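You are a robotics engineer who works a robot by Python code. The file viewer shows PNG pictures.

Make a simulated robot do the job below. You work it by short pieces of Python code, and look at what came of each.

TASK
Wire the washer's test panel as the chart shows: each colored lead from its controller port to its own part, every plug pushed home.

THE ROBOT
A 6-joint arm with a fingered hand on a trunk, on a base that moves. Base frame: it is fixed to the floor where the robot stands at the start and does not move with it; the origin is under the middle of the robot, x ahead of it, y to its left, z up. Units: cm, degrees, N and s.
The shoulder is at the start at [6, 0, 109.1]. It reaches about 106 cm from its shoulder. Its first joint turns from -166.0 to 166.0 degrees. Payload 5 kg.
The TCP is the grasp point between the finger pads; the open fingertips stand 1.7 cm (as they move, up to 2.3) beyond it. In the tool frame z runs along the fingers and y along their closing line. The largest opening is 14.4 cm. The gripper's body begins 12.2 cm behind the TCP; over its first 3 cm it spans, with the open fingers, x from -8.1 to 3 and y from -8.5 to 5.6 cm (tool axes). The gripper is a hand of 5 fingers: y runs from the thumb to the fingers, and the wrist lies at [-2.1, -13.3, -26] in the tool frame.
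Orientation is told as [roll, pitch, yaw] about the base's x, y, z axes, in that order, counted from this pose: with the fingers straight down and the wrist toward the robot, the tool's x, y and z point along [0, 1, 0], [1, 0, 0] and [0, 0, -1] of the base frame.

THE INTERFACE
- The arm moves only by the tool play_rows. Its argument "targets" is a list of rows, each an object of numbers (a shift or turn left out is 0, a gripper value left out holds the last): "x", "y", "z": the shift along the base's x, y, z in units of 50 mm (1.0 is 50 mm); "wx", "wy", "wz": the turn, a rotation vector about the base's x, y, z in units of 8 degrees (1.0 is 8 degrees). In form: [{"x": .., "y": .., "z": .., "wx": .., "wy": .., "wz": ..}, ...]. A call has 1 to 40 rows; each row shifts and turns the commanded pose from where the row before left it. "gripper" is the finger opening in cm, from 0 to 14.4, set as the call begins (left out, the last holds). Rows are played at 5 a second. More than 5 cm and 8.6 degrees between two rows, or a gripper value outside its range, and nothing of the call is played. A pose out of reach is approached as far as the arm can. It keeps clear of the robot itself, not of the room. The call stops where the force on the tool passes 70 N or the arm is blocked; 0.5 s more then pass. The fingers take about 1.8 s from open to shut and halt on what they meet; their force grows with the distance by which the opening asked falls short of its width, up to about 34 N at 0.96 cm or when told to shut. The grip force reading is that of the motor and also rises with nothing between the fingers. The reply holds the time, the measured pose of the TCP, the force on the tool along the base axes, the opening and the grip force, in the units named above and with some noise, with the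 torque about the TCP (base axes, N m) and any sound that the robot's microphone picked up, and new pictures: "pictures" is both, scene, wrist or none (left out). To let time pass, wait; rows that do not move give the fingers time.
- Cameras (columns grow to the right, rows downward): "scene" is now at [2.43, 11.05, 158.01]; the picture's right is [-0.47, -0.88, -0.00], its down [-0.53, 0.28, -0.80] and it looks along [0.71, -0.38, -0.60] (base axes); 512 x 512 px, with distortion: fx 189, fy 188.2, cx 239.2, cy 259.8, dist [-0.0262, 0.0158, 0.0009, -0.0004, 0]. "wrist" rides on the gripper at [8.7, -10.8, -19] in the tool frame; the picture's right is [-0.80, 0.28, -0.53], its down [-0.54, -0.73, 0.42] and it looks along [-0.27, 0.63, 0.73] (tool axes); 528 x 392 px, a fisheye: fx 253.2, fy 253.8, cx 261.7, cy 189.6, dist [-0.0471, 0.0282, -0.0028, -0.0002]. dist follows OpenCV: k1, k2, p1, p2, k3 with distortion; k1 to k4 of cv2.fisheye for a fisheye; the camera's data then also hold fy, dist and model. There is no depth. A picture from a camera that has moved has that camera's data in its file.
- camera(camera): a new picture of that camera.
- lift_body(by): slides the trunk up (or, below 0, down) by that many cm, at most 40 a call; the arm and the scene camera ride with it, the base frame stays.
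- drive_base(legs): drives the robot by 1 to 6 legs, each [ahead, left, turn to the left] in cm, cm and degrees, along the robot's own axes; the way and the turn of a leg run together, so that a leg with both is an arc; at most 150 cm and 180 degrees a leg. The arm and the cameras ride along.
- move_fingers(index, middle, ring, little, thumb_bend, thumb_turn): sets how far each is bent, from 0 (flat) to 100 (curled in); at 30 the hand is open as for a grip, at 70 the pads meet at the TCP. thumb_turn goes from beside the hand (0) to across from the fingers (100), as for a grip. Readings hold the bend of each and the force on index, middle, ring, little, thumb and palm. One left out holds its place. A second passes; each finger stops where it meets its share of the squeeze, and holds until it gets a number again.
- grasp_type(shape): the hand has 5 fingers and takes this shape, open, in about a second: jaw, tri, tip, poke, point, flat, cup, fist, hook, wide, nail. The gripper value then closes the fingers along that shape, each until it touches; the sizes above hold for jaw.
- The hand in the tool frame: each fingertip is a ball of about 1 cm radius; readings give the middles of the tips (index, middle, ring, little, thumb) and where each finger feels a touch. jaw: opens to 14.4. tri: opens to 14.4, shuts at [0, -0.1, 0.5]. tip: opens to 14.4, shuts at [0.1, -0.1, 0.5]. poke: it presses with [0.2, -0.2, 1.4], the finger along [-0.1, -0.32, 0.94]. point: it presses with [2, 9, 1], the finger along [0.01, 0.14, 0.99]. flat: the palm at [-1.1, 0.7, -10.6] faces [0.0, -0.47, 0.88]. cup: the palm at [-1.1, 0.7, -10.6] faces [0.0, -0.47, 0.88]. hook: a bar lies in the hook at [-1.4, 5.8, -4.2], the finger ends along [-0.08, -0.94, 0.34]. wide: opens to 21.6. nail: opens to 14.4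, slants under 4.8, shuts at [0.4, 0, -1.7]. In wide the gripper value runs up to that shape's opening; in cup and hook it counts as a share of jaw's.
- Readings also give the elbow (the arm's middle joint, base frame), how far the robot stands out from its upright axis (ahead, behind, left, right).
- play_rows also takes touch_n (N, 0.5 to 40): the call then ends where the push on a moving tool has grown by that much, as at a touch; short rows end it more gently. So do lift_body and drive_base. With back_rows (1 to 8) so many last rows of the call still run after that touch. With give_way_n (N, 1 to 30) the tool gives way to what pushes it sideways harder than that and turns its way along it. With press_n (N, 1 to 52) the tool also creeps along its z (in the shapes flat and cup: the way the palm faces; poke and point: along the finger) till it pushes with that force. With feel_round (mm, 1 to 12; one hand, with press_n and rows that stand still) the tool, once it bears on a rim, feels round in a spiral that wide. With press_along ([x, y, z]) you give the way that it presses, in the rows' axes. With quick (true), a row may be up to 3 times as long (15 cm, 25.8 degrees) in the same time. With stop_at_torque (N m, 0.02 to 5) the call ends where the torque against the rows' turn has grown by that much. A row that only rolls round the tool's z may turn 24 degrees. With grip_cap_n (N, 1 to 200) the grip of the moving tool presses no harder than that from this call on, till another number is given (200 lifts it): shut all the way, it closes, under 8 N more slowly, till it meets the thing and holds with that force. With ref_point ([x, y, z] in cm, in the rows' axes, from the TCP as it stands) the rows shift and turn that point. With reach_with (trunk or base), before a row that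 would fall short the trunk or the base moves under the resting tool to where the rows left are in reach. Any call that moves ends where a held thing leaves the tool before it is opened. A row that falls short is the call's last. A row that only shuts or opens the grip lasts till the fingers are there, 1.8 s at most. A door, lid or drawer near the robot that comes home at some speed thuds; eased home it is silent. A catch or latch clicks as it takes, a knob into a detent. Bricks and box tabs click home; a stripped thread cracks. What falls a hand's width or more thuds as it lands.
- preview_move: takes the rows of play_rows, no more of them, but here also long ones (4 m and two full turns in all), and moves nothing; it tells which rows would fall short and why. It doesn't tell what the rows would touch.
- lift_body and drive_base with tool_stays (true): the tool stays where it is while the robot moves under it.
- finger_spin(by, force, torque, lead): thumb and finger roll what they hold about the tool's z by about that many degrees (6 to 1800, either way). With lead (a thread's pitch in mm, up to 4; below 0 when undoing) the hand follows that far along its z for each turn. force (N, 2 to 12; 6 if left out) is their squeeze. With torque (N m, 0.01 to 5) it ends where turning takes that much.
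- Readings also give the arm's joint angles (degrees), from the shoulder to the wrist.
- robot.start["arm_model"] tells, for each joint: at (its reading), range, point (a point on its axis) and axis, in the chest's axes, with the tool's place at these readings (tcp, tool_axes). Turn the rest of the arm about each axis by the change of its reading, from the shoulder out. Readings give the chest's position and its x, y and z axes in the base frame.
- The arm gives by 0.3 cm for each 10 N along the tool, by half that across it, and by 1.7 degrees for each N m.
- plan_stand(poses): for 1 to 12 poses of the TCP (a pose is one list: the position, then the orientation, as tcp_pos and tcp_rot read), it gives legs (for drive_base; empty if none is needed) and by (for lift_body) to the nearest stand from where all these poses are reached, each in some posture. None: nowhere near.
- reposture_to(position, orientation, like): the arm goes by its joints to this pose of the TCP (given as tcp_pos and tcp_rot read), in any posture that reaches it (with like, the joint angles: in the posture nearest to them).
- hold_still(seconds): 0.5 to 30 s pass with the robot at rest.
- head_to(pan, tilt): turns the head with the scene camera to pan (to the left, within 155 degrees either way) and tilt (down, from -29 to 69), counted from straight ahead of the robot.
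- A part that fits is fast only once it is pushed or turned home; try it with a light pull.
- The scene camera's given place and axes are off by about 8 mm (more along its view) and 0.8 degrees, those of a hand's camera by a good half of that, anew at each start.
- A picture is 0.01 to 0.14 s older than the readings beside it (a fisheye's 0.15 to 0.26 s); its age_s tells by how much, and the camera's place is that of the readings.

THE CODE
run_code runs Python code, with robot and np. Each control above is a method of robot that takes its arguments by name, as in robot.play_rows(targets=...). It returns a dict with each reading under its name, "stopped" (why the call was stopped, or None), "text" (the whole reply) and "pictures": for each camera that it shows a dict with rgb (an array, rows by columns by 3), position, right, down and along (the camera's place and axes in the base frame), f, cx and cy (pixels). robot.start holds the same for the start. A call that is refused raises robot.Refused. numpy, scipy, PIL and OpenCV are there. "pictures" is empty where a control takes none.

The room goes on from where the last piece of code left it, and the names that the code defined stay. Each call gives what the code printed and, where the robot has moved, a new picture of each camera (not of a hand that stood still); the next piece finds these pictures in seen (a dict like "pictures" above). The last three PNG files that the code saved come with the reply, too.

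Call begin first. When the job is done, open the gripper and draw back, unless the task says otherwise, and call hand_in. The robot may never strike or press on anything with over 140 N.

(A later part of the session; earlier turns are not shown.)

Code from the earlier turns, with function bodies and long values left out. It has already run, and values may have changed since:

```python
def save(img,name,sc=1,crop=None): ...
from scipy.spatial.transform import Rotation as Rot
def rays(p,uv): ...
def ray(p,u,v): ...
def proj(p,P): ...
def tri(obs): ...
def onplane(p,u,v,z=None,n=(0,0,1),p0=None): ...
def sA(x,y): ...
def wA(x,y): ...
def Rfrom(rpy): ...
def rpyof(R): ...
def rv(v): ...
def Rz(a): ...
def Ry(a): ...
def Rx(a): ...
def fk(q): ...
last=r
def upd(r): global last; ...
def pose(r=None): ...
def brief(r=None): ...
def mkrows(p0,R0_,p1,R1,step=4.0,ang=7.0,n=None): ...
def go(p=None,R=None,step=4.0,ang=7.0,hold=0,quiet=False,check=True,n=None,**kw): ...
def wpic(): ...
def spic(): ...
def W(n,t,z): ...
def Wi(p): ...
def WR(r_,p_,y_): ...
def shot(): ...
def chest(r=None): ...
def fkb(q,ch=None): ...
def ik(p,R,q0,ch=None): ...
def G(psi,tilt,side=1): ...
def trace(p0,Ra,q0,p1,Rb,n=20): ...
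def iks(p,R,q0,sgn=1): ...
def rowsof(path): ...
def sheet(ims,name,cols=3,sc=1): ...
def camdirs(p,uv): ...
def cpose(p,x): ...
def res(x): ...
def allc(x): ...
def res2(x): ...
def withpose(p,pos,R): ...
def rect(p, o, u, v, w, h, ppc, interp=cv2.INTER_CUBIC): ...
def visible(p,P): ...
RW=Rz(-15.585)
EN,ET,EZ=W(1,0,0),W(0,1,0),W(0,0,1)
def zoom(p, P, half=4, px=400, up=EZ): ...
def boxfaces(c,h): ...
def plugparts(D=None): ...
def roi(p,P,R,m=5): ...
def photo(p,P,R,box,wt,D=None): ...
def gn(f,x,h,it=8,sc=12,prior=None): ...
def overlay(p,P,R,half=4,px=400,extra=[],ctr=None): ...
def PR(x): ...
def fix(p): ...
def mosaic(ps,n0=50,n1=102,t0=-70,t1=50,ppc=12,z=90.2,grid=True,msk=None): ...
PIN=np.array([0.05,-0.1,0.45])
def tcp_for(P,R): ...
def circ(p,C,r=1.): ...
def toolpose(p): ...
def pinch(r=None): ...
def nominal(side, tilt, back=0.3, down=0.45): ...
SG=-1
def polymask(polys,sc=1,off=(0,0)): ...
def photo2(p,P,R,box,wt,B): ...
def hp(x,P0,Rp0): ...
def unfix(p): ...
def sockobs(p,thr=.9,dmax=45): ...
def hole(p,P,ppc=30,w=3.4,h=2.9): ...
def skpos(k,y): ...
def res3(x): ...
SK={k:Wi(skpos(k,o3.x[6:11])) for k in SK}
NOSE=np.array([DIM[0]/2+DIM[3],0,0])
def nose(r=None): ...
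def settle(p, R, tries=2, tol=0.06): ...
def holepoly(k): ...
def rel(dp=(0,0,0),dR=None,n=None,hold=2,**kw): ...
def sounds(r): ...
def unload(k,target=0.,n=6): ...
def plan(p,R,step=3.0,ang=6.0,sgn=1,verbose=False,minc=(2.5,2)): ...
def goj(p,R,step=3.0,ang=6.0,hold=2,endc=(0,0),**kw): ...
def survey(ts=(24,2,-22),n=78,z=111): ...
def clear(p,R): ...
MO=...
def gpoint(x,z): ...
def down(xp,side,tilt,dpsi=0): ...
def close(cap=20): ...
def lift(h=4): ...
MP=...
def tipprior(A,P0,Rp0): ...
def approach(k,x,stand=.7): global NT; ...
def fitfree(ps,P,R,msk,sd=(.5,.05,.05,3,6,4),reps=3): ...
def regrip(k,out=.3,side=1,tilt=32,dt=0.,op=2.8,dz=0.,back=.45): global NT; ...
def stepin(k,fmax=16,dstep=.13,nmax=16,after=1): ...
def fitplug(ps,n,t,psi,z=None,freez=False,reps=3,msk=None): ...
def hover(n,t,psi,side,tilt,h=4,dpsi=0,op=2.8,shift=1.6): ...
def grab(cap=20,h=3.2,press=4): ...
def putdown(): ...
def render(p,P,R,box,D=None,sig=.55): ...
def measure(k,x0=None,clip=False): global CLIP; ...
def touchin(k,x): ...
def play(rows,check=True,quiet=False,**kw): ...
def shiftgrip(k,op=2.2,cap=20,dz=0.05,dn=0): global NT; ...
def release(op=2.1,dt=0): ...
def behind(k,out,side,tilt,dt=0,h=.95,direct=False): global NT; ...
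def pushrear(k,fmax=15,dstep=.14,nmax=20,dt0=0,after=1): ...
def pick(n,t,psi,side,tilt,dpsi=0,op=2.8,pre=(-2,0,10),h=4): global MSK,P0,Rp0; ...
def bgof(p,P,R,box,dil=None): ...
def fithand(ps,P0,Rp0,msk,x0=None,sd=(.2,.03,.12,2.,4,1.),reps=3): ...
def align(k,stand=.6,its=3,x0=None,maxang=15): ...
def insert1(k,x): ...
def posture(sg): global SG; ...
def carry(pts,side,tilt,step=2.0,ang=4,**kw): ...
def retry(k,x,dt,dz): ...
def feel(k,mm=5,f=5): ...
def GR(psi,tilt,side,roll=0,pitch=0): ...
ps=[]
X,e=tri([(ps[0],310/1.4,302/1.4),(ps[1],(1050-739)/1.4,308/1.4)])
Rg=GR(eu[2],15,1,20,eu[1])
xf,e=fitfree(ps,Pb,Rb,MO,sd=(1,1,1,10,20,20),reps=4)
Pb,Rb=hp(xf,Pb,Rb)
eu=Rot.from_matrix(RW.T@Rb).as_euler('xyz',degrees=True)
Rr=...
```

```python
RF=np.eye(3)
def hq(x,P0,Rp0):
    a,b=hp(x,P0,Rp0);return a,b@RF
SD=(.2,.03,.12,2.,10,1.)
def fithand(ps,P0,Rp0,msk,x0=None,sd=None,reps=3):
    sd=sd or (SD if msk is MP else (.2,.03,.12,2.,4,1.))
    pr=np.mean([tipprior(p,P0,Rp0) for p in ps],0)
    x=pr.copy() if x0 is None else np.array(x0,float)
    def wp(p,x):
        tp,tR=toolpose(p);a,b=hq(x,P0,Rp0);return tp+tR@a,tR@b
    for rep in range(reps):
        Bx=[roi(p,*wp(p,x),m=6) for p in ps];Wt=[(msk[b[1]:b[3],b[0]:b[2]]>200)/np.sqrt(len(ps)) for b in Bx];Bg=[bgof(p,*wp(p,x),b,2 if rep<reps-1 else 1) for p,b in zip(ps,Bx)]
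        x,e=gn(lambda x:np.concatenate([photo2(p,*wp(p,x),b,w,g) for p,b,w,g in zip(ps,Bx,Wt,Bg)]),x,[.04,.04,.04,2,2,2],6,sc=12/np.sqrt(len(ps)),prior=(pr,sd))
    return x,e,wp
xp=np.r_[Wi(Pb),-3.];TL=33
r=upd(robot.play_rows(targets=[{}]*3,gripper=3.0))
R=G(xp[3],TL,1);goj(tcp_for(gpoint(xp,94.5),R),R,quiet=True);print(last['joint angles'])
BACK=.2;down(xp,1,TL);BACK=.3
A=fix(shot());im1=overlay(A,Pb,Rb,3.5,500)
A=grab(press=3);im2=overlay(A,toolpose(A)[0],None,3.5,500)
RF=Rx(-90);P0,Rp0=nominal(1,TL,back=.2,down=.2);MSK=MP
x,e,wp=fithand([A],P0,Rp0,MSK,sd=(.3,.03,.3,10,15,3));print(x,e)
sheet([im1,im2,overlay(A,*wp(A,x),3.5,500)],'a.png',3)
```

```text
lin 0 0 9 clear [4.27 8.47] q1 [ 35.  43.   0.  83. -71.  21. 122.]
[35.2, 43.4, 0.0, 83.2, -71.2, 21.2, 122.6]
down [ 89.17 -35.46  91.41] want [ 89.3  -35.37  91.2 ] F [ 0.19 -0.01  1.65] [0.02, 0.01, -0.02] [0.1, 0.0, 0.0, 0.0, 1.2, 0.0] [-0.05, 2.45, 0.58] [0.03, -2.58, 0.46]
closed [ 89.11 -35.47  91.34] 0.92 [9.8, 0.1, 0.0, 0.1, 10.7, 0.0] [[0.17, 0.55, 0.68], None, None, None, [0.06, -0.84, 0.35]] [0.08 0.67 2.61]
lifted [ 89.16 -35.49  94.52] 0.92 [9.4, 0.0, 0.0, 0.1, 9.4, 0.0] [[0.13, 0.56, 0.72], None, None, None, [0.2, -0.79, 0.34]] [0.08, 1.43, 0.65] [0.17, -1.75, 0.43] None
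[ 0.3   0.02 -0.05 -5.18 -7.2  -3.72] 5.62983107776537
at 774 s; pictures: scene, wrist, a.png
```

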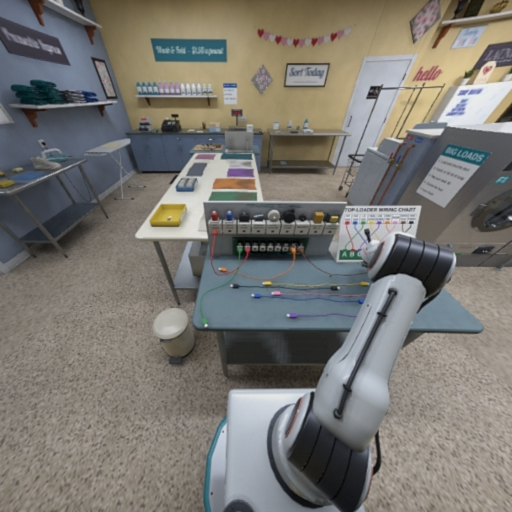

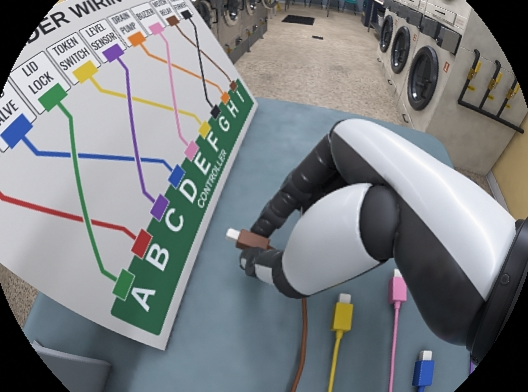

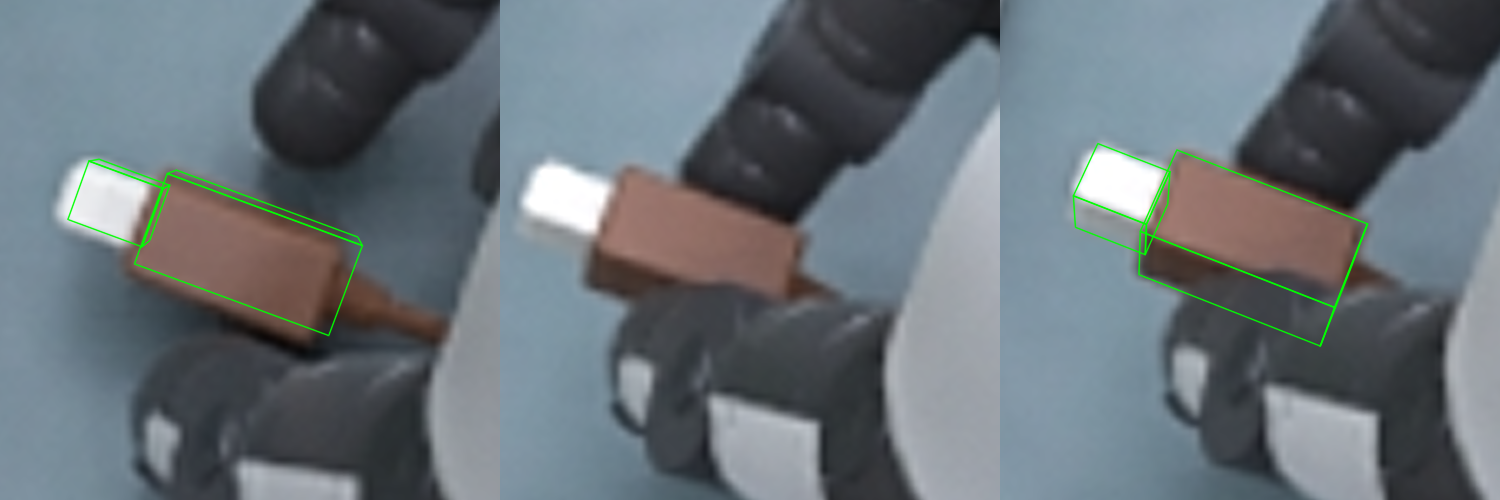

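```python
def carry2(pts,side,tilt,step=2.0,ang=4,**kw):
    for n,t,z,psi,roll in pts:
        R=GR(psi,tilt,side,roll);p=tcp_for(W(n,t,z),R);p0=pose()[0]
        path,c=plan(p,R,step,ang,SG)
        dev=max(np.linalg.norm((a-(p0+(p-p0)*i/(len(path)-1)))[:2]) for i,(a,_) in enumerate(path))
        if dev>6: raise RuntimeError('path strays %.1f'%dev)
        r=play(rowsof(path),quiet=True,**kw)
        print('carry',pinch(),r['width'],r['finger forces'][0],Wi(r['contact_force']),r['joint angles'])
        if r['stopped'] or r['finger forces'][0]<2: raise RuntimeError('lost/stopped')
def align(k,stand=.6,its=3,x0=None,maxang=15):
    xs=[]
    for i in range(its+1):
        A,x,e,P,Rp,d,ang=measure(k,x0);x0=x;xs.append(x[4])
        x=x.copy();x[4]=np.mean(xs);tp,tR=toolpose(A);a,b=hq(x,P0,Rp0);P,Rp=tp+tR@a,tR@b
        N=P+Rp@NOSE;d=Wi(N)-SK[k];ang=np.degrees(Rot.from_matrix(RW.T@Rp).as_rotvec())
        print('inhand',x0,round(e,1),'nose',d,'ang',ang)
        if i==its or (np.abs(d[1:]).max()<.09 and abs(d[0]+stand)<.25 and np.abs(ang).max()<2.5): break
        if np.abs(ang).max()>maxang or np.abs(d[1:]).max()>2: raise RuntimeError('too far off')
        dR=RW@Rp.T if np.abs(ang).max()>2 else np.eye(3)
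        g=1 if np.abs(d[1:]).max()>.35 else .6
        Nn=W(*(SK[k]+[-stand,(1-g)*d[1],(1-g)*d[2]]));rel(Nn+dR@(tp-N)-tp,dR,hold=3)
    return A,x,P,Rp
TL=27
carry2([(86,-30,100,0,10),(84,-22,106,0,35),(84,-14,109,0,65),(88,-7.1,109.4,0,90)],1,TL)
A,x,e,P,Rp,d,ang=measure('U8',x);print(x,e,d,ang)
save(overlay(A,P,Rp,3.5,550),'a.png')
```

```text
carry [ 86.05 -30.1   99.94] 1.01 8.4 [ 0.5   0.45 -1.2 ] [35.8, 34.2, 0.0, 84.8, -31.3, 31.9, 75.3]
carry [ 83.85 -21.75 106.32] 0.87 17.5 [-0.4  0.3  0. ] [39.3, 30.1, 0.0, 79.4, -4.6, 59.8, 46.3]
carry [ 83.9  -14.21 108.82] 0.85 8.4 [-0.34  0.11  0.2 ] [42.9, 36.1, 0.0, 73.2, 8.8, 86.5, 33.8]
carry [ 88.07  -7.1  109.21] 0.85 8.5 [0.   0.73 0.4 ] [41.0, 47.5, 0.0, 65.4, 18.5, 104.3, 31.0]
[  0.4    0.06  -0.09   0.62 -13.86  -0.94] 7.848891034140416 [-5.51 -0.18 -0.14] [ 0.49  1.   -7.44]
at 783 s; pictures: scene, wrist, a.png
```

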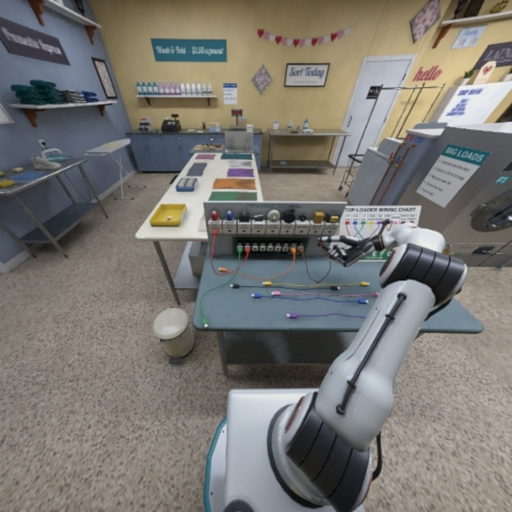

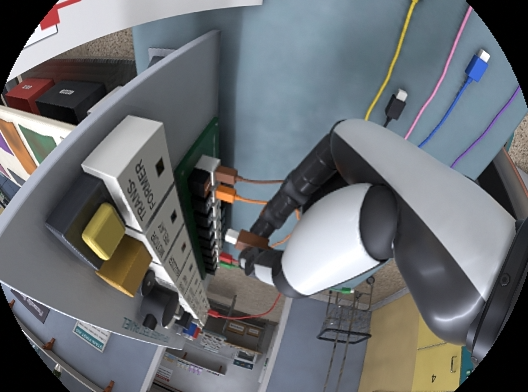

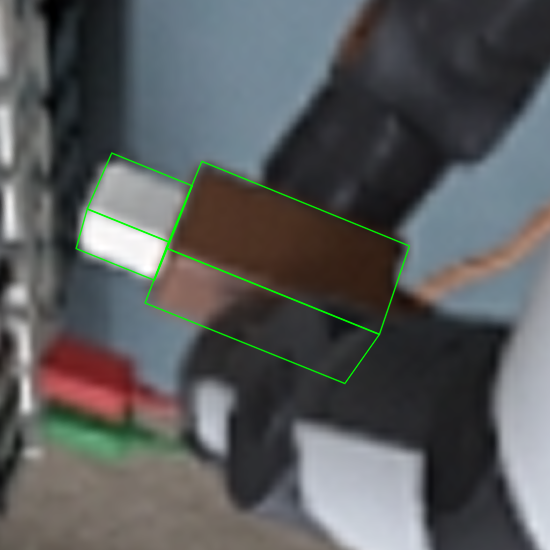

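```python
print(tipprior(A,P0,Rp0))
x,d=insert1('U8',x)
```

```text
[ 0.07  0.07 -0.1   4.51  0.    2.24]
clear at home [13.4  1.7]
inhand [  0.41   0.05  -0.12   0.2  -14.57  -0.84] 8.4 nose [-1.6   0.04 -0.11] ang [-0.7  -0.27 -0.79]
inhand [  0.41   0.07  -0.13   0.58 -14.32  -0.77] 8.6 nose [-0.78  0.07  0.05] ang [-0.26 -0.25 -0.65]
touch: kin [0.36 0.04 0.35] vis [ 0.24  0.08 -0.13] [ 0.29 -1.7  -2.46] inhand [  0.41  -0.05  -0.17   1.02 -16.2    0.89] 9.2 F [-0.27  0.01 -1.58] M [-0.01  0.05  0.01]
at 790 s; pictures: scene, wrist, a.png
```

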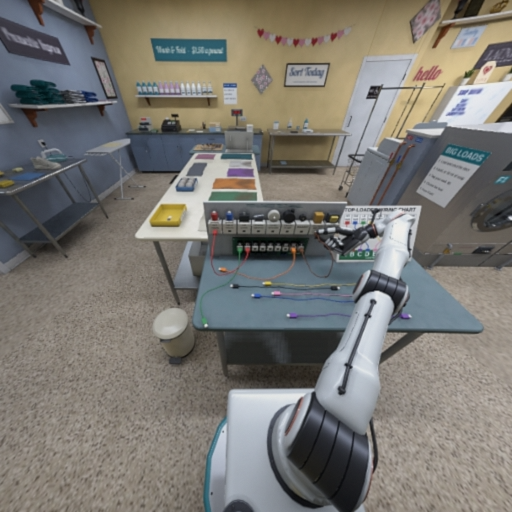

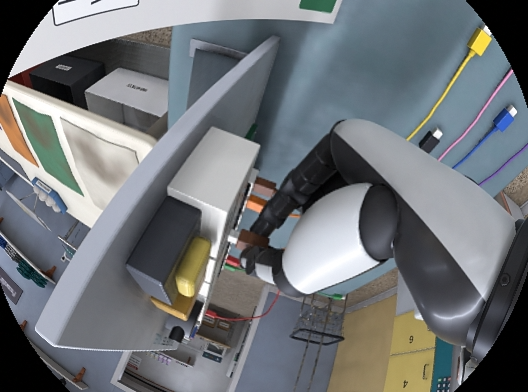

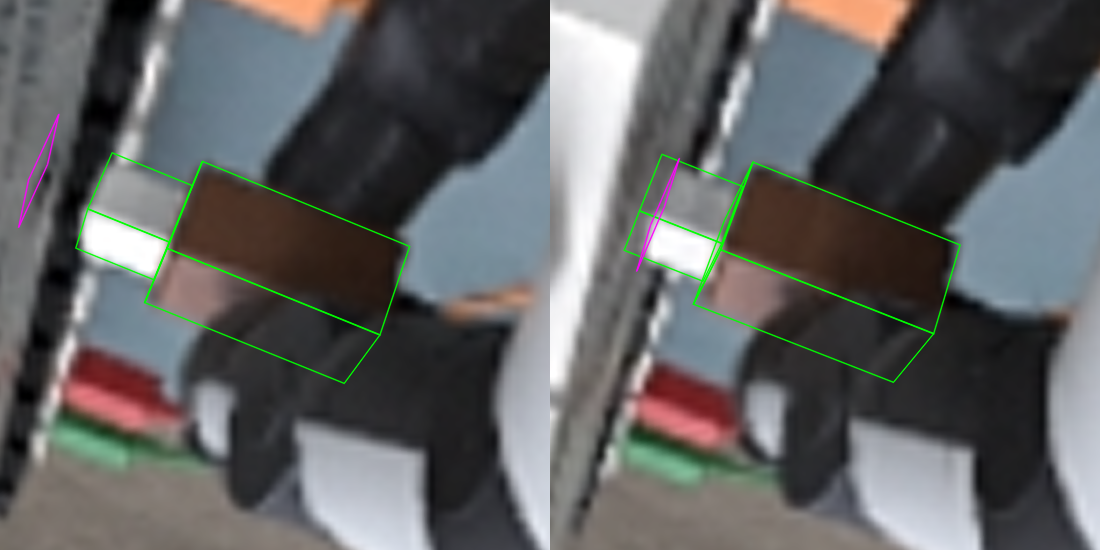

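```python
sn=stepin('U8',fmax=14,nmax=14)
A,x,e,P,Rp,d,ang=measure('U8',x,True);print(x,e,d,ang)
save(overlay(A,W(*SK['U8'])-EN*1.4,RW,3.5,550),'a.png')
```

```text
Traceback (most recent call last):
  File "code101", line 2, in <module>
    sn=stepin('U8',fmax=14,nmax=14)
  File "code52", line 6, in stepin
    r=rel(W(dstep,*lat),n=1,hold=2);F=Wi(r['mean force']);sn=sounds(r)
                                         ~^^^^^^^^^^^^^^
KeyError: 'mean force'
at 794 s; pictures: scene, wrist
```

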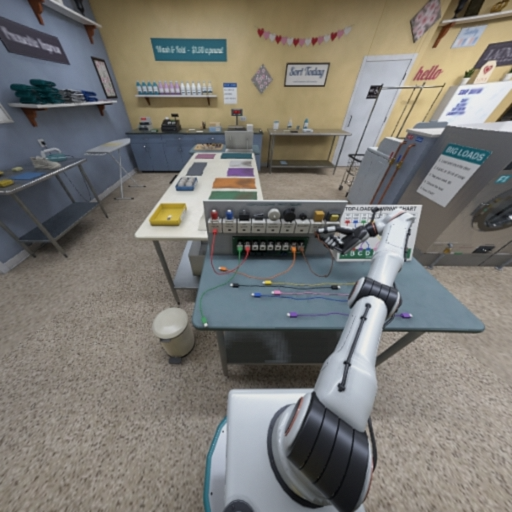

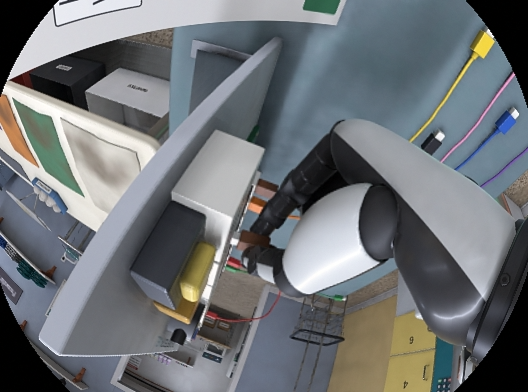

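```python
print(last['text']);print(nose()-SK['U8'])
r=upd(robot.hold_still(seconds=.5));brief();print(Wi(r['mean force']))
```

```text
time_s: 794.1
tcp_pos: [88.61, -32.75, 109.21]
tcp_rot: [68.8, 88.7, -55.9]
contact_force: [-2.8, -0.3, 0.0]
moment: [0.03, -0.02, -0.04]
width: 0.71
grasp_force: 20.5
shape: tip
bend: [67.0, 100.0, 100.0, 100.0, 68.0, 100.0]
finger forces: [20.0, 0.0, 0.0, 0.0, 20.4, 0.1]
fingertips: [[0.19, 1.45, 0.59], [-1.19, -0.37, -8.3], [-3.63, -0.58, -9.34], [-5.35, -0.63, -10.1], [-0.04, -1.48, 0.44]]
touch: [[0.07, 0.73, 0.57], -, -, -, [0.12, -0.7, 0.33]]
joint angles: [37.5, 76.6, 0.0, 11.8, 4.0, 131.0, 31.9]
elbow: [46.76, -20.17, 117.62]
out of reach, approached as far as the arm can: row 1 (row 1: the arm is stretched; short by 0.4 cm and 0.0 degrees)
joints allow a turn about the tool's z of: [0.0, 0.0]
trunk travel left (down, up): [-54.3, 4.7]
robot x, y, heading: [18.9, 9.22, -14.7]
stands out: [80.3, 31.9, 31.9, 53.4]
chest position: [19.26, 8.97, 113.33]
chest axes: [[0.9674, -0.2531, -0.0013], [0.2531, 0.9674, 0.001], [0.001, -0.0013, 1.0]]
head pan, tilt: [0.0, 41.9]
[0.6  0.24 0.01]
t 794.8 pos [88.74, -32.79, 109.06] rot [71.4, 88.6, -53.3] F [-2.81, -0.23, 0.71] M [-0.03, 0.05, 0.0] w 0.72 gf 20.1 ff [20.3, 0.0, 0.0, 0.0, 20.7, 0.1] q [37.5, 76.6, 0.0, 11.8, 4.1, 131.0, 31.9] 
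   >> touch: [[0.04, 0.74, 0.6], -, -, -, [0.16, -0.67, 0.48]]
[-2.64 -0.98  0.71]
at 795 s; pictures: scene, wrist
```

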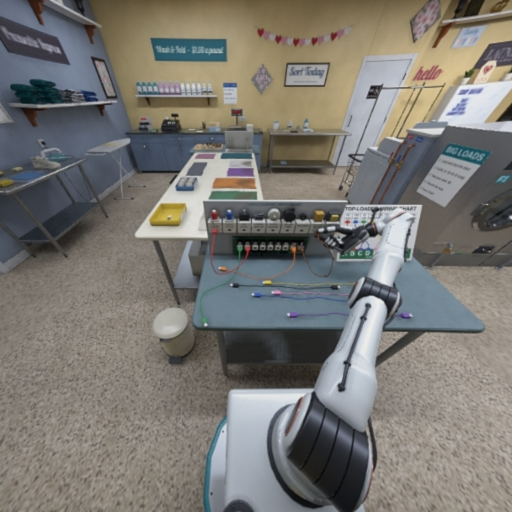

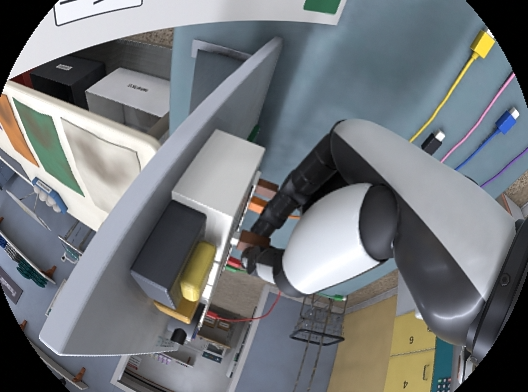

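```python
def MF(r=None):
    r=r or last;return Wi(r.get('mean force',r['contact_force']))
def stepin(k,fmax=16,dstep=.13,nmax=16,after=1):
    F=MF();snap=False;log=[];x0=np.array(last['fingertips'][4])[0]-np.array(last['fingertips'][0])[0];na=0
    for i in range(nmax):
        lat=np.clip(F[1:]*.04,-.08,.08)
        r=rel(W(dstep,*lat),n=1,hold=2);F=MF(r);sn=sounds(r)
        snap=snap or any('snap' in a or 'click' in a for a in sn);na+=snap
        dx=r['fingertips'][4][0]-r['fingertips'][0][0]
        log.append('%.2f:(%.0f,%.0f,%.0f|%.1f)%s'%(nose()[0]-SK[k][0],*F,dx,''.join(sn)))
        if 'out of reach' in r['text']: log.append('OUT OF REACH');break
        if -F[0]>fmax or r['stopped'] or (na>after) or (snap and -F[0]>12.5) or r['finger forces'][0]<2 or abs(dx-x0)>.6: break
    print(' '.join(log));print('snap',snap,'tips',r['fingertips'][0],r['fingertips'][4],'M',Wi(r['moment']),'w',r['width'],r['finger forces'][0]);return snap
print(pinch()-SK['U8'])
r=upd(robot.play_rows(targets=[{}]*4,gripper=2.6));brief()
Rr=GR(0,48,1,90);Pp=SK['U8']+[-.6-1.4-.45,-.05,-.08]
print(iks(tcp_for(W(*Pp)+EN,Rr),Rr,last['joint angles']))
p0,Ra=pose();rows=mkrows(p0,Ra,tcp_for(W(*Pp),Rr),Rr,1,2.5)+[{}]*3
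r=play(rows,touch_n=4);print(pinch()-Pp,MF())
A=fix(shot());save(overlay(A,W(*SK['U8'])-EN*2.0,RW,3.5,550),'a.png')
```

```text
[-2.26 -0.2  -0.21]
t 796.7 pos [88.79, -32.77, 109.02] rot [70.1, 88.9, -54.6] F [-0.64, -0.07, 0.15] M [0.0, 0.0, -0.01] w 2.46 gf 0.0 ff [0.0, 0.0, 0.0, 0.0, 0.1, 0.0] q [37.5, 76.6, 0.0, 11.8, 4.1, 131.0, 31.9] 
[36.53 39.89  0.   77.43 38.34 76.2  52.32]
t 799.9 pos [88.47, -32.3, 109.39] rot [87.5, 89.9, -66.5] F [0.31, -0.44, 0.01] M [0.01, -0.01, 0.03] w 2.44 gf 0.1 ff [0.1, 0.0, 0.0, 0.0, 0.0, 0.1] q [37.1, 38.2, 0.0, 80.7, 39.2, 75.4, 50.9] 
[-0.02  0.1   0.2 ] [ 0.42 -0.34  0.01]
at 800 s; pictures: scene, wrist, a.png
```

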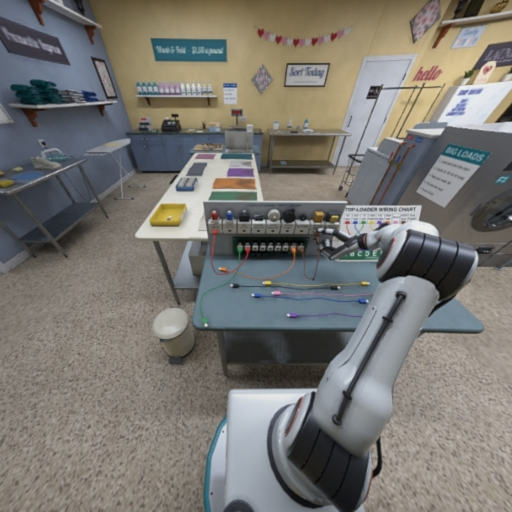

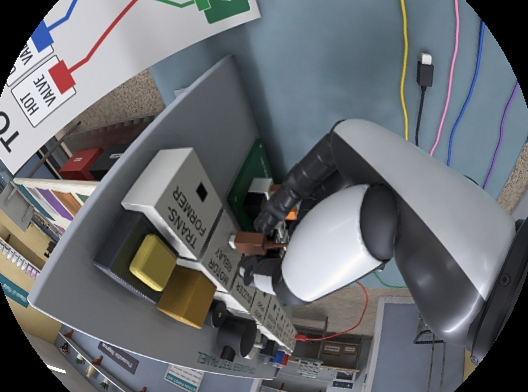

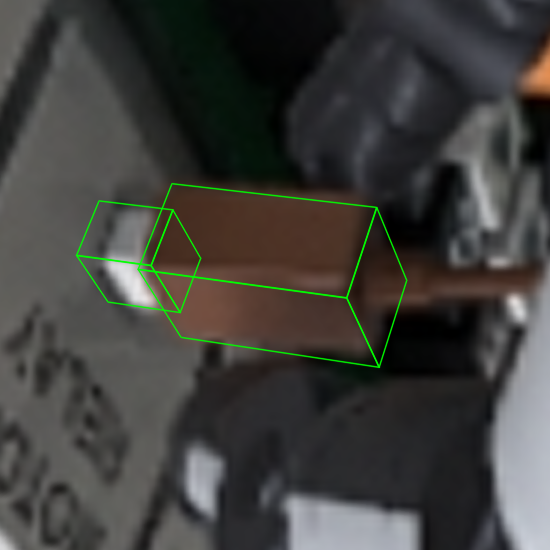

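```python
rel(W(0,-.05,-.2),n=1);close(20)
NT=PIN+pose()[1].T@W(SK['U8'][0]+.55-pinch()[0],0,0)
rel(W(0,0,.1),n=1)
sn=stepin('U8',fmax=16,nmax=16)
A=fix(shot());save(overlay(A,W(*SK['U8'])-EN*1.4,RW,3.5,550),'a.png')
```

```text
closed [ 93.89  -6.98 109.07] 0.45 [21.1, 0.0, 0.1, 0.0, 19.5, 0.0] [[0.86, 0.47, 0.73], None, None, None, [0.35, -0.77, 0.54]] [-2.78  1.15 -0.16]
0.57:(-9,3,-0|-0.6) 0.59:(-11,1,-0|-0.6) 0.79:(-14,1,-0|-0.7) 0.82:(-15,-0,0|-0.7) 0.68:(-17,-1,-0|-0.9)
snap False tips [0.84, 1.28, 0.67] [-0.05, -1.65, 0.42] M [0.17 0.15 0.05] w 0.45 22.6
at 808 s; pictures: scene, wrist, a.png
```

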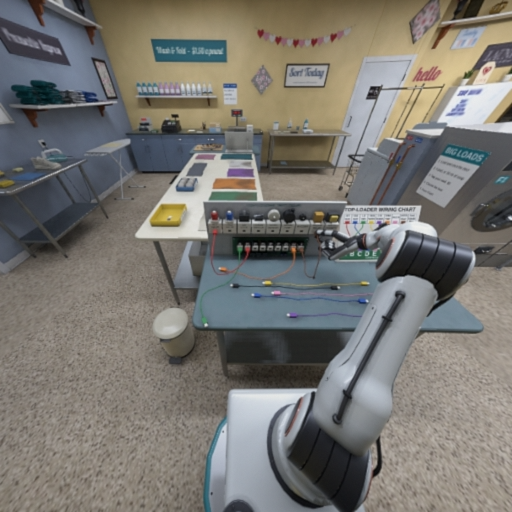

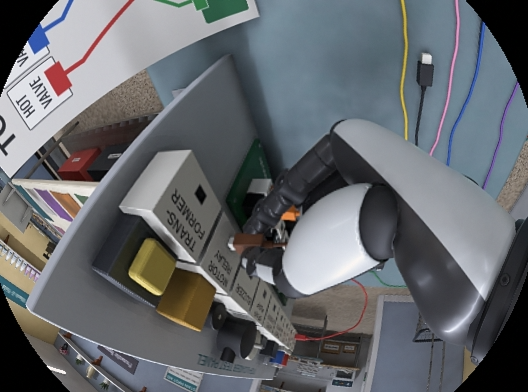

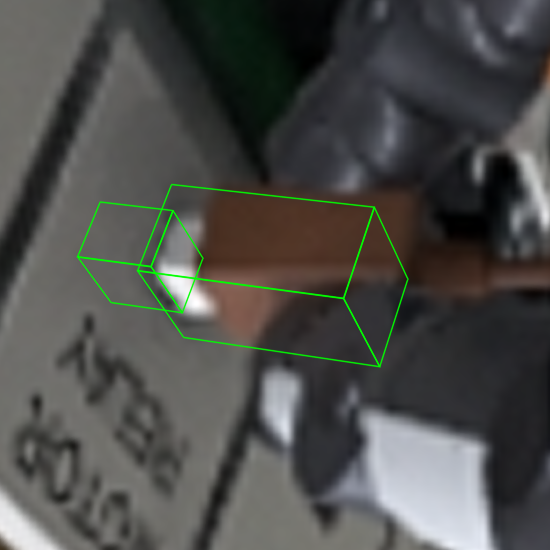

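```python
unload('U8',-2)
r=upd(robot.play_rows(targets=[{}]*4,gripper=3.0));brief()
rel(W(-.5,-2,0));rel(W(-3,-3,0))
A=fix(shot());im1=overlay(A,W(*SK['U8'])-EN*2.0,RW,3.5,500)
for P_,tilt,roll in (((87,-13,113),42,80),((86,-9,116),38,40),((88,-7.3,116),35,0),((90.5,-7.6,113.5),42,0)):
    Rr=GR(0,tilt,1,roll);goj(tcp_for(W(*P_),Rr),Rr,quiet=True,step=2,ang=4);print(last['joint angles'])
A=fix(shot())
CLIP=True;xf,e=fitfree([A],W(*SK['U8'])-EN*2.0,RW,MO,sd=(.5,.1,.1,5,8,8));CLIP=False;print(xf,e)
sheet([im1,overlay(A,*hp(xf,W(*SK['U8'])-EN*2.0,RW),3.5,500)],'a.png',2)
```

```text
unload [ 0.63  0.19 -0.12] [-1.79  1.03  0.16] []
t 814.0 pos [88.31, -32.24, 109.17] rot [83.3, 89.9, -70.6] F [-0.31, 0.1, -0.86] M [0.0, 0.0, 0.0] w 3.2 gf 0.1 ff [0.0, 0.0, 0.0, 0.0, 0.0, 0.0] q [37.1, 38.2, 0.0, 80.9, 39.3, 75.3, 50.7] 
[44.1, 33.5, 0.0, 78.5, 24.3, 85.2, 42.9]
[29.9, 13.3, 0.0, 93.1, 0.7, 54.3, 63.2]
[10.4, 10.0, 0.0, 101.4, -64.3, 48.0, 111.9]
[10.9, 12.7, 0.0, 105.4, -75.5, 38.3, 133.3]
[-0.01  0.15  0.1  -1.74  0.39 -3.81] 4.12024094319011
at 826 s; pictures: scene, wrist, a.png
```

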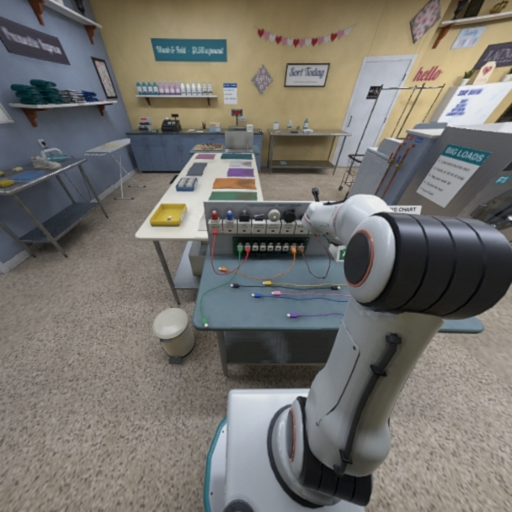

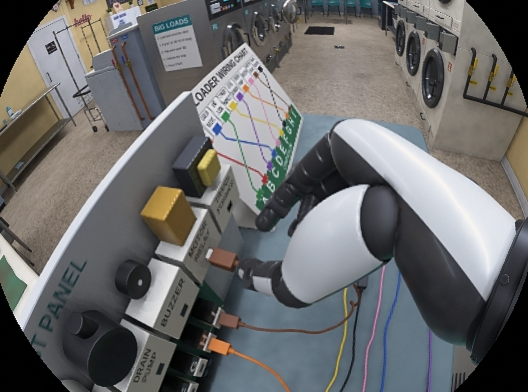

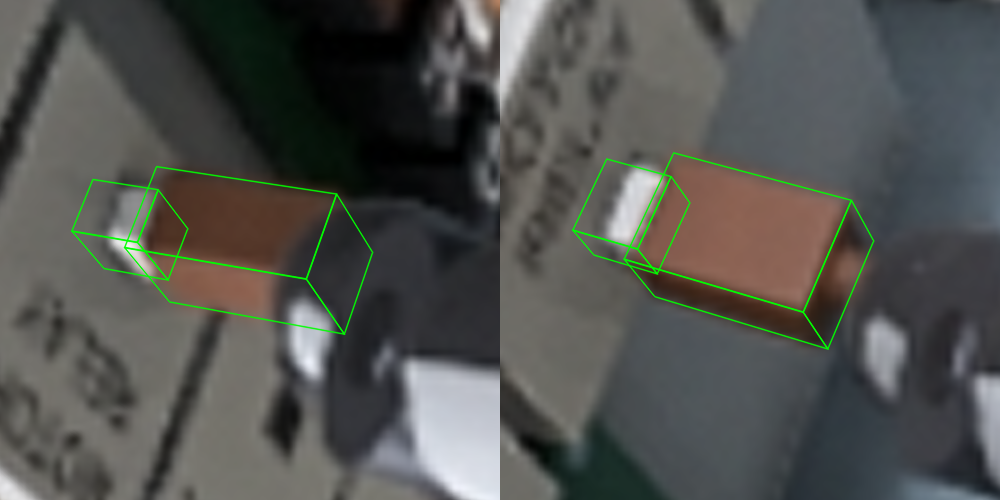

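```python
regrip('U8',out=.6,tilt=48,dt=.12,dz=.0,back=.35)
close(18);print(last['fingertips'])
sn=stepin('U8',fmax=16,nmax=16)
A=fix(shot());save(overlay(A,W(*SK['U8'])-EN*1.4,RW,3.5,550),'a.png')
```

```text
around [-0.08 -0.05  0.1 ] [0.0, 0.1, 0.0, 0.0, 0.0, 0.0] [0.58 0.89 0.1 ]
closed [ 94.3   -7.09 109.5 ] 1.24 [17.0, 0.0, 0.1, 0.1, 16.2, 0.1] [[0.07, 0.85, 0.61], None, None, None, [0.01, -0.93, 0.4]] [ 0.17 -0.44  0.04]
[[0.18, 1.65, 0.61], [-1.21, -0.39, -8.29], [-3.63, -0.66, -9.19], [-5.15, -0.77, -9.93], [-0.03, -1.7, 0.44]]
['heard: snap']
0.54:(-2,-1,0|-0.2) 0.62:(-4,0,-0|-0.1) 0.67:(-7,-1,-0|-0.1) 0.71:(-8,-1,-0|-0.1) 0.76:(-9,-1,0|-0.1) 0.77:(-12,0,-0|-0.2) 1.02:(-10,-0,0|-0.1) 1.35:(-10,1,-0|-0.1)heard: snap 1.37:(-12,1,1|-0.1)
snap True tips [0.06, 1.57, 0.63] [0.0, -1.75, 0.45] M [-0.05  0.03 -0.01] w 1.26 17.3
at 839 s; pictures: scene, wrist, a.png
```

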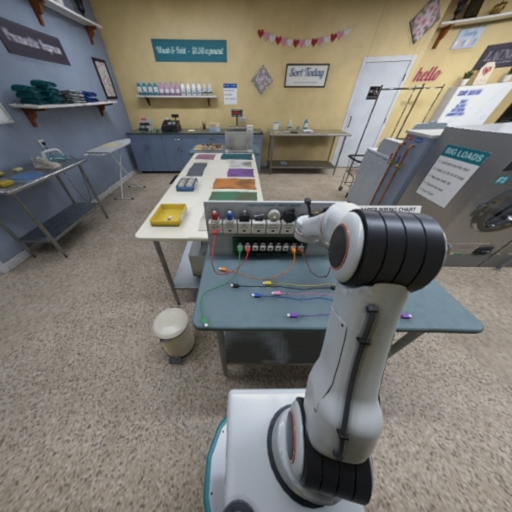

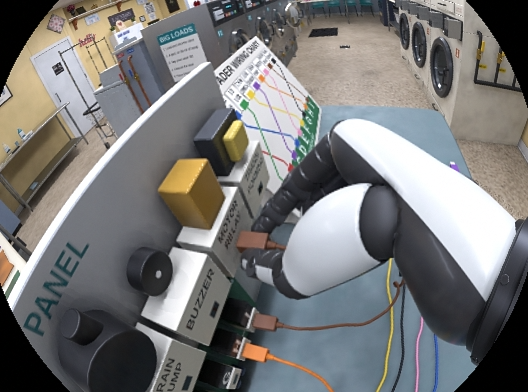

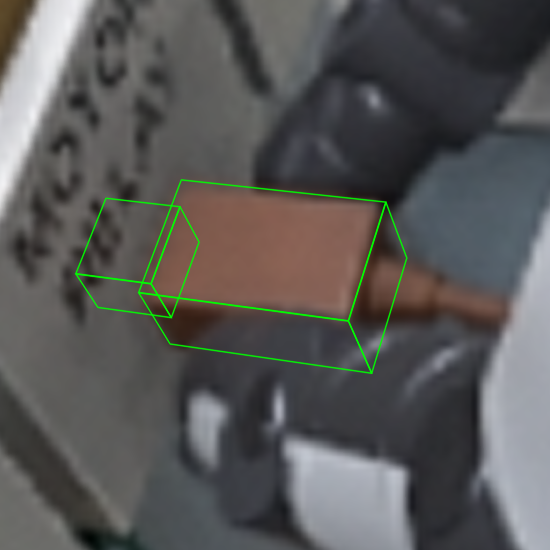

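```python
RF=np.eye(3)
def unload(k,target=0.,n=7):
    for i in range(n):
        F=MF()
        if abs(F[0]-target)<1.0 and np.abs(F[1:]).max()<1.5: break
        rel(W(np.clip((F[0]-target)*.03,-.4,.2),*np.clip(F[1:]*.04,-.1,.1)),n=1,hold=3)
    print('unload',nose()-SK[k],MF(),sounds(last))
unload('U8',2.5);release(2.8);rel(W(-6,0,3))
def survey(ts=(24,0,-22),n=76,z=115):
    ps=[]
    for t in ts:
        goj(W(n,t,z),WR(0,10,0),quiet=True,hold=3);ps.append(fix(shot()))
    return ps
goj(W(80,-7,119),G(20,30,1),quiet=True)
SV=survey((-22,0,24));save(mosaic(SV,z=90.4,t0=-50),'a.png');save(spic()['rgb'],'b.png',5,(180,190,420,340))
```

```text
unload [ 1.06 -0.06  0.11] [2.36 0.06 0.04] []
open 2.58 [0.1, 0.0, 0.1, 0.1, 0.0, 0.0] [ 0.66  0.02 -0.12]
released [ 91.32  -7.02 114.36] 2.58 [-0.32  0.22  0.07]
at 861 s; pictures: scene, wrist, a.png, b.png
```

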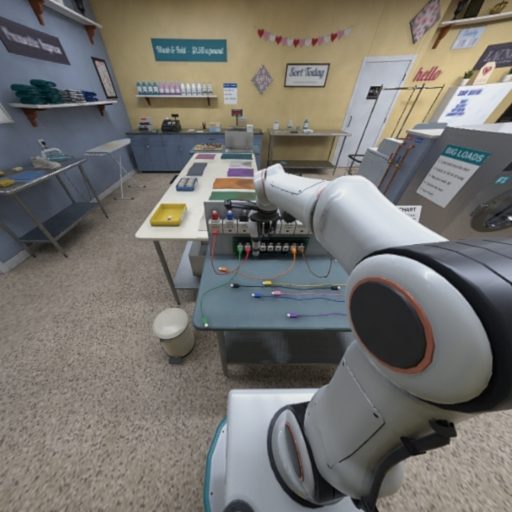

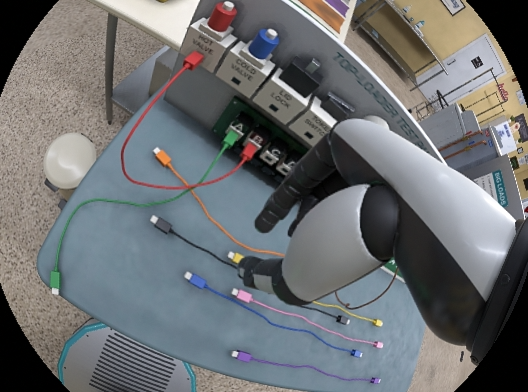

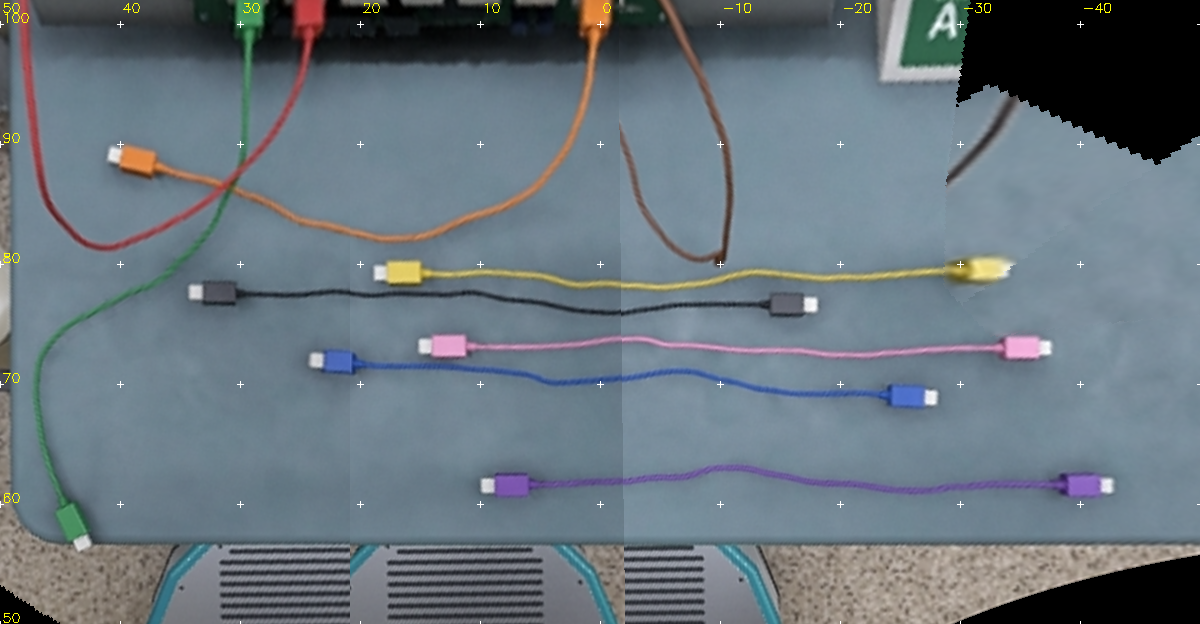

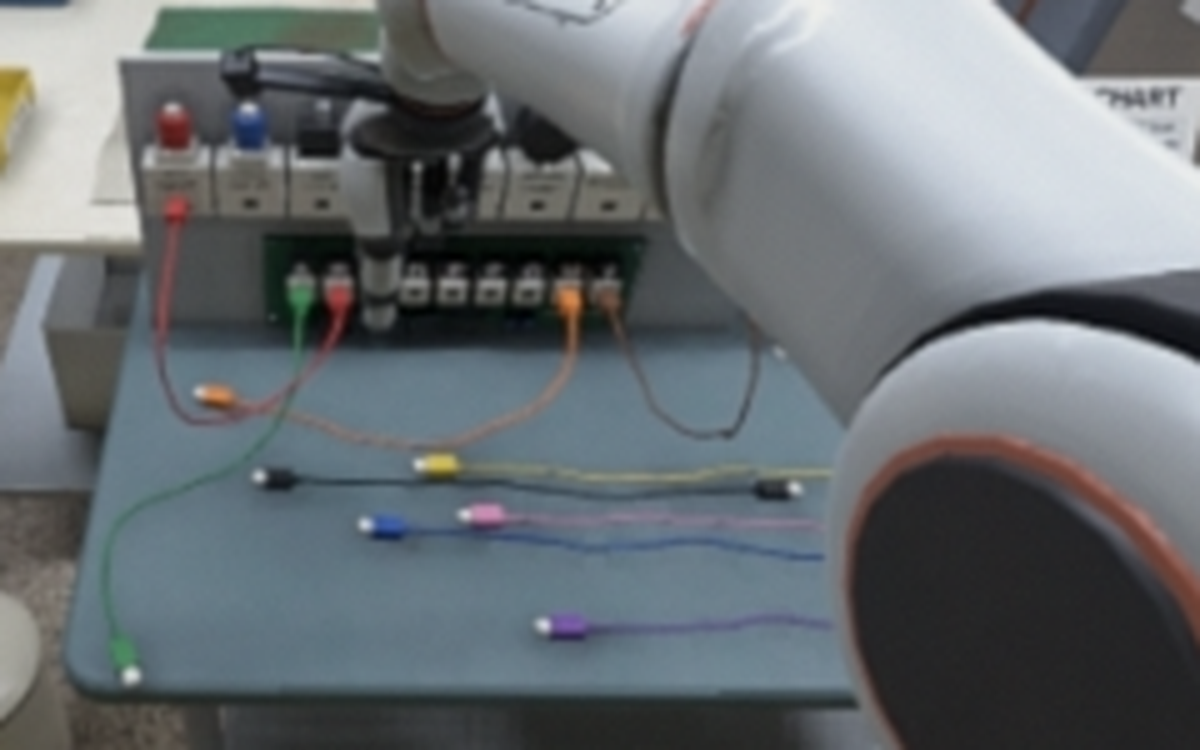

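```python
def carry3(pts,side,step=2.0,ang=4,**kw):
    for n,t,z,psi,tilt in pts: carry2([(n,t,z,psi,0)],side,tilt,step,ang,**kw)
xk,e=fitplug([SV[2],SV[1]],77.6,31.8,90);print(xk,e)
TL=42
x=pick(xk[0],xk[1],xk[3],1,TL)
```

```text
[77.47 31.73 90.62 89.2 ] 5.799045563823454
plug [77.48 31.64 90.62 89.97] 3.9 q [3.7, 19.1, 0.0, 128.9, 97.5, 41.6, -96.1]
down [77.48 31.46 91.48] want [77.48 31.34 91.2 ] F [0.54 0.25 0.82] [0.01, 0.0, 0.02] [0.0, 0.0, 0.0, 0.1, 0.9, 0.0] [0.04, 2.41, 0.57] [0.05, -2.55, 0.44]
closed [77.47 31.58 91.35] 1.36 [8.1, 0.1, 0.1, 0.0, 9.8, 0.0] [[0.1, 0.7, 0.6], None, None, None, [-0.07, -1.18, 0.74]] [-0.62  0.09  2.27]
lifted [77.48 31.4  94.47] 1.36 [8.2, 0.0, 0.1, 0.1, 8.3, 0.0] [[0.13, 0.72, 0.56], None, None, None, [0.12, -0.9, 0.54]] [0.12, 1.52, 0.61] [0.12, -1.84, 0.44] None
inhand [-0.01  0.02 -0.38 -0.41  0.97  0.57] 5.3
at 876 s; pictures: scene, wrist, a.png
```

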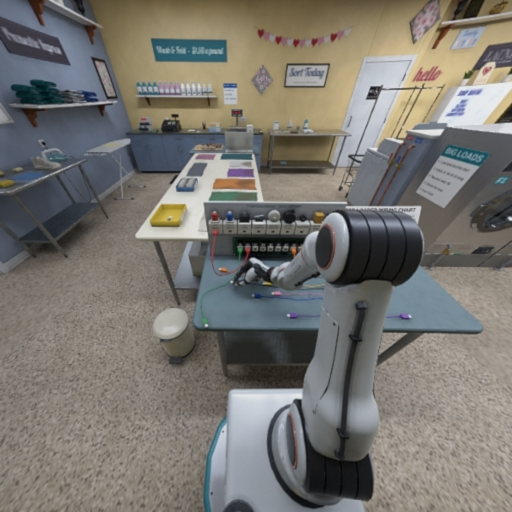

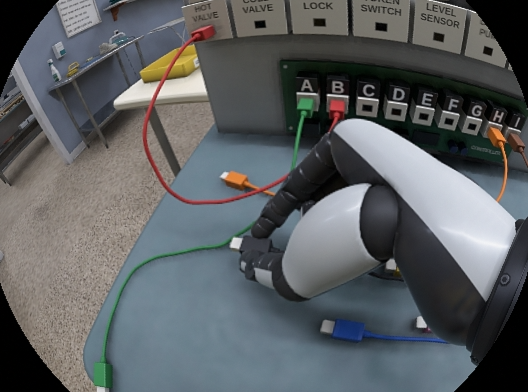

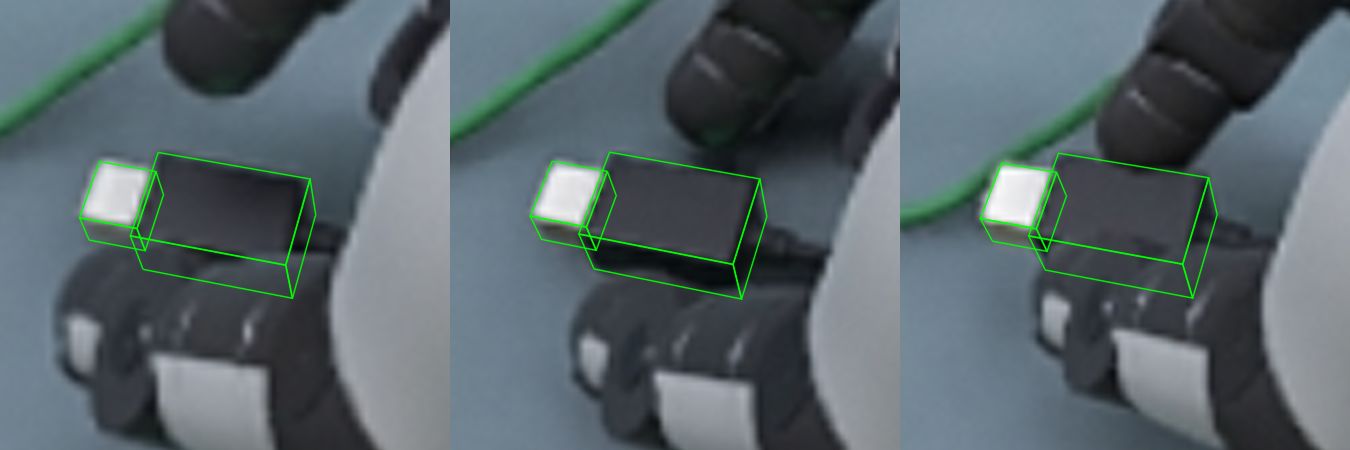

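```python
carry3([(77,27,103,90,34),(79,14,107,55,22),(84,7,104,10,28),(89,5.9,99.5,0,42)],1)
x,d=insert1('G',x);save(spic()['rgb'],'b.png',5,(180,190,420,340))
```

```text
carry [ 76.9   27.02 103.08] 1.23 11.1 [ 0.62  0.38 -0.1 ] [6.0, 7.9, 0.0, 124.4, 68.0, 35.5, -66.6]
carry [ 79.04  13.89 107.13] 1.31 11.5 [ 0.88 -0.17  0.9 ] [4.5, -2.2, 0.0, 124.7, -16.7, 18.2, 44.7]
carry [ 84.02   7.19 103.85] 1.2 8.8 [-0.74 -0.31 -0.5 ] [-3.7, 10.9, 0.0, 116.6, -74.4, 46.1, 128.3]
carry [88.87  5.81 99.4 ] 1.3 8.9 [0.24 0.27 0.2 ] [-4.9, 22.2, 0.0, 115.3, -97.9, 47.4, 167.6]
clear at home [9.4 1.6]
inhand [ 0.1  -0.   -0.5  -1.26 -1.06 -1.3 ] 5.5 nose [-1.39  0.04  0.28] ang [-1.15 -0.42 -0.79]
inhand [ 0.09  0.01 -0.47 -1.36 -1.4  -1.12] 6.3 nose [-0.56  0.09  0.08] ang [-1.21 -0.58 -0.69]
touch: kin [0.21 0.12 0.2 ] vis [-0.12  0.03  0.14] [-1.38  2.65 -1.15] inhand [-0.02  0.04 -0.35 -1.49  1.95 -1.63] 6.4 F [-1.83  0.45  0.38] M [ 0.02 -0.   -0.03]
at 892 s; pictures: scene, wrist, a.png, b.png
```

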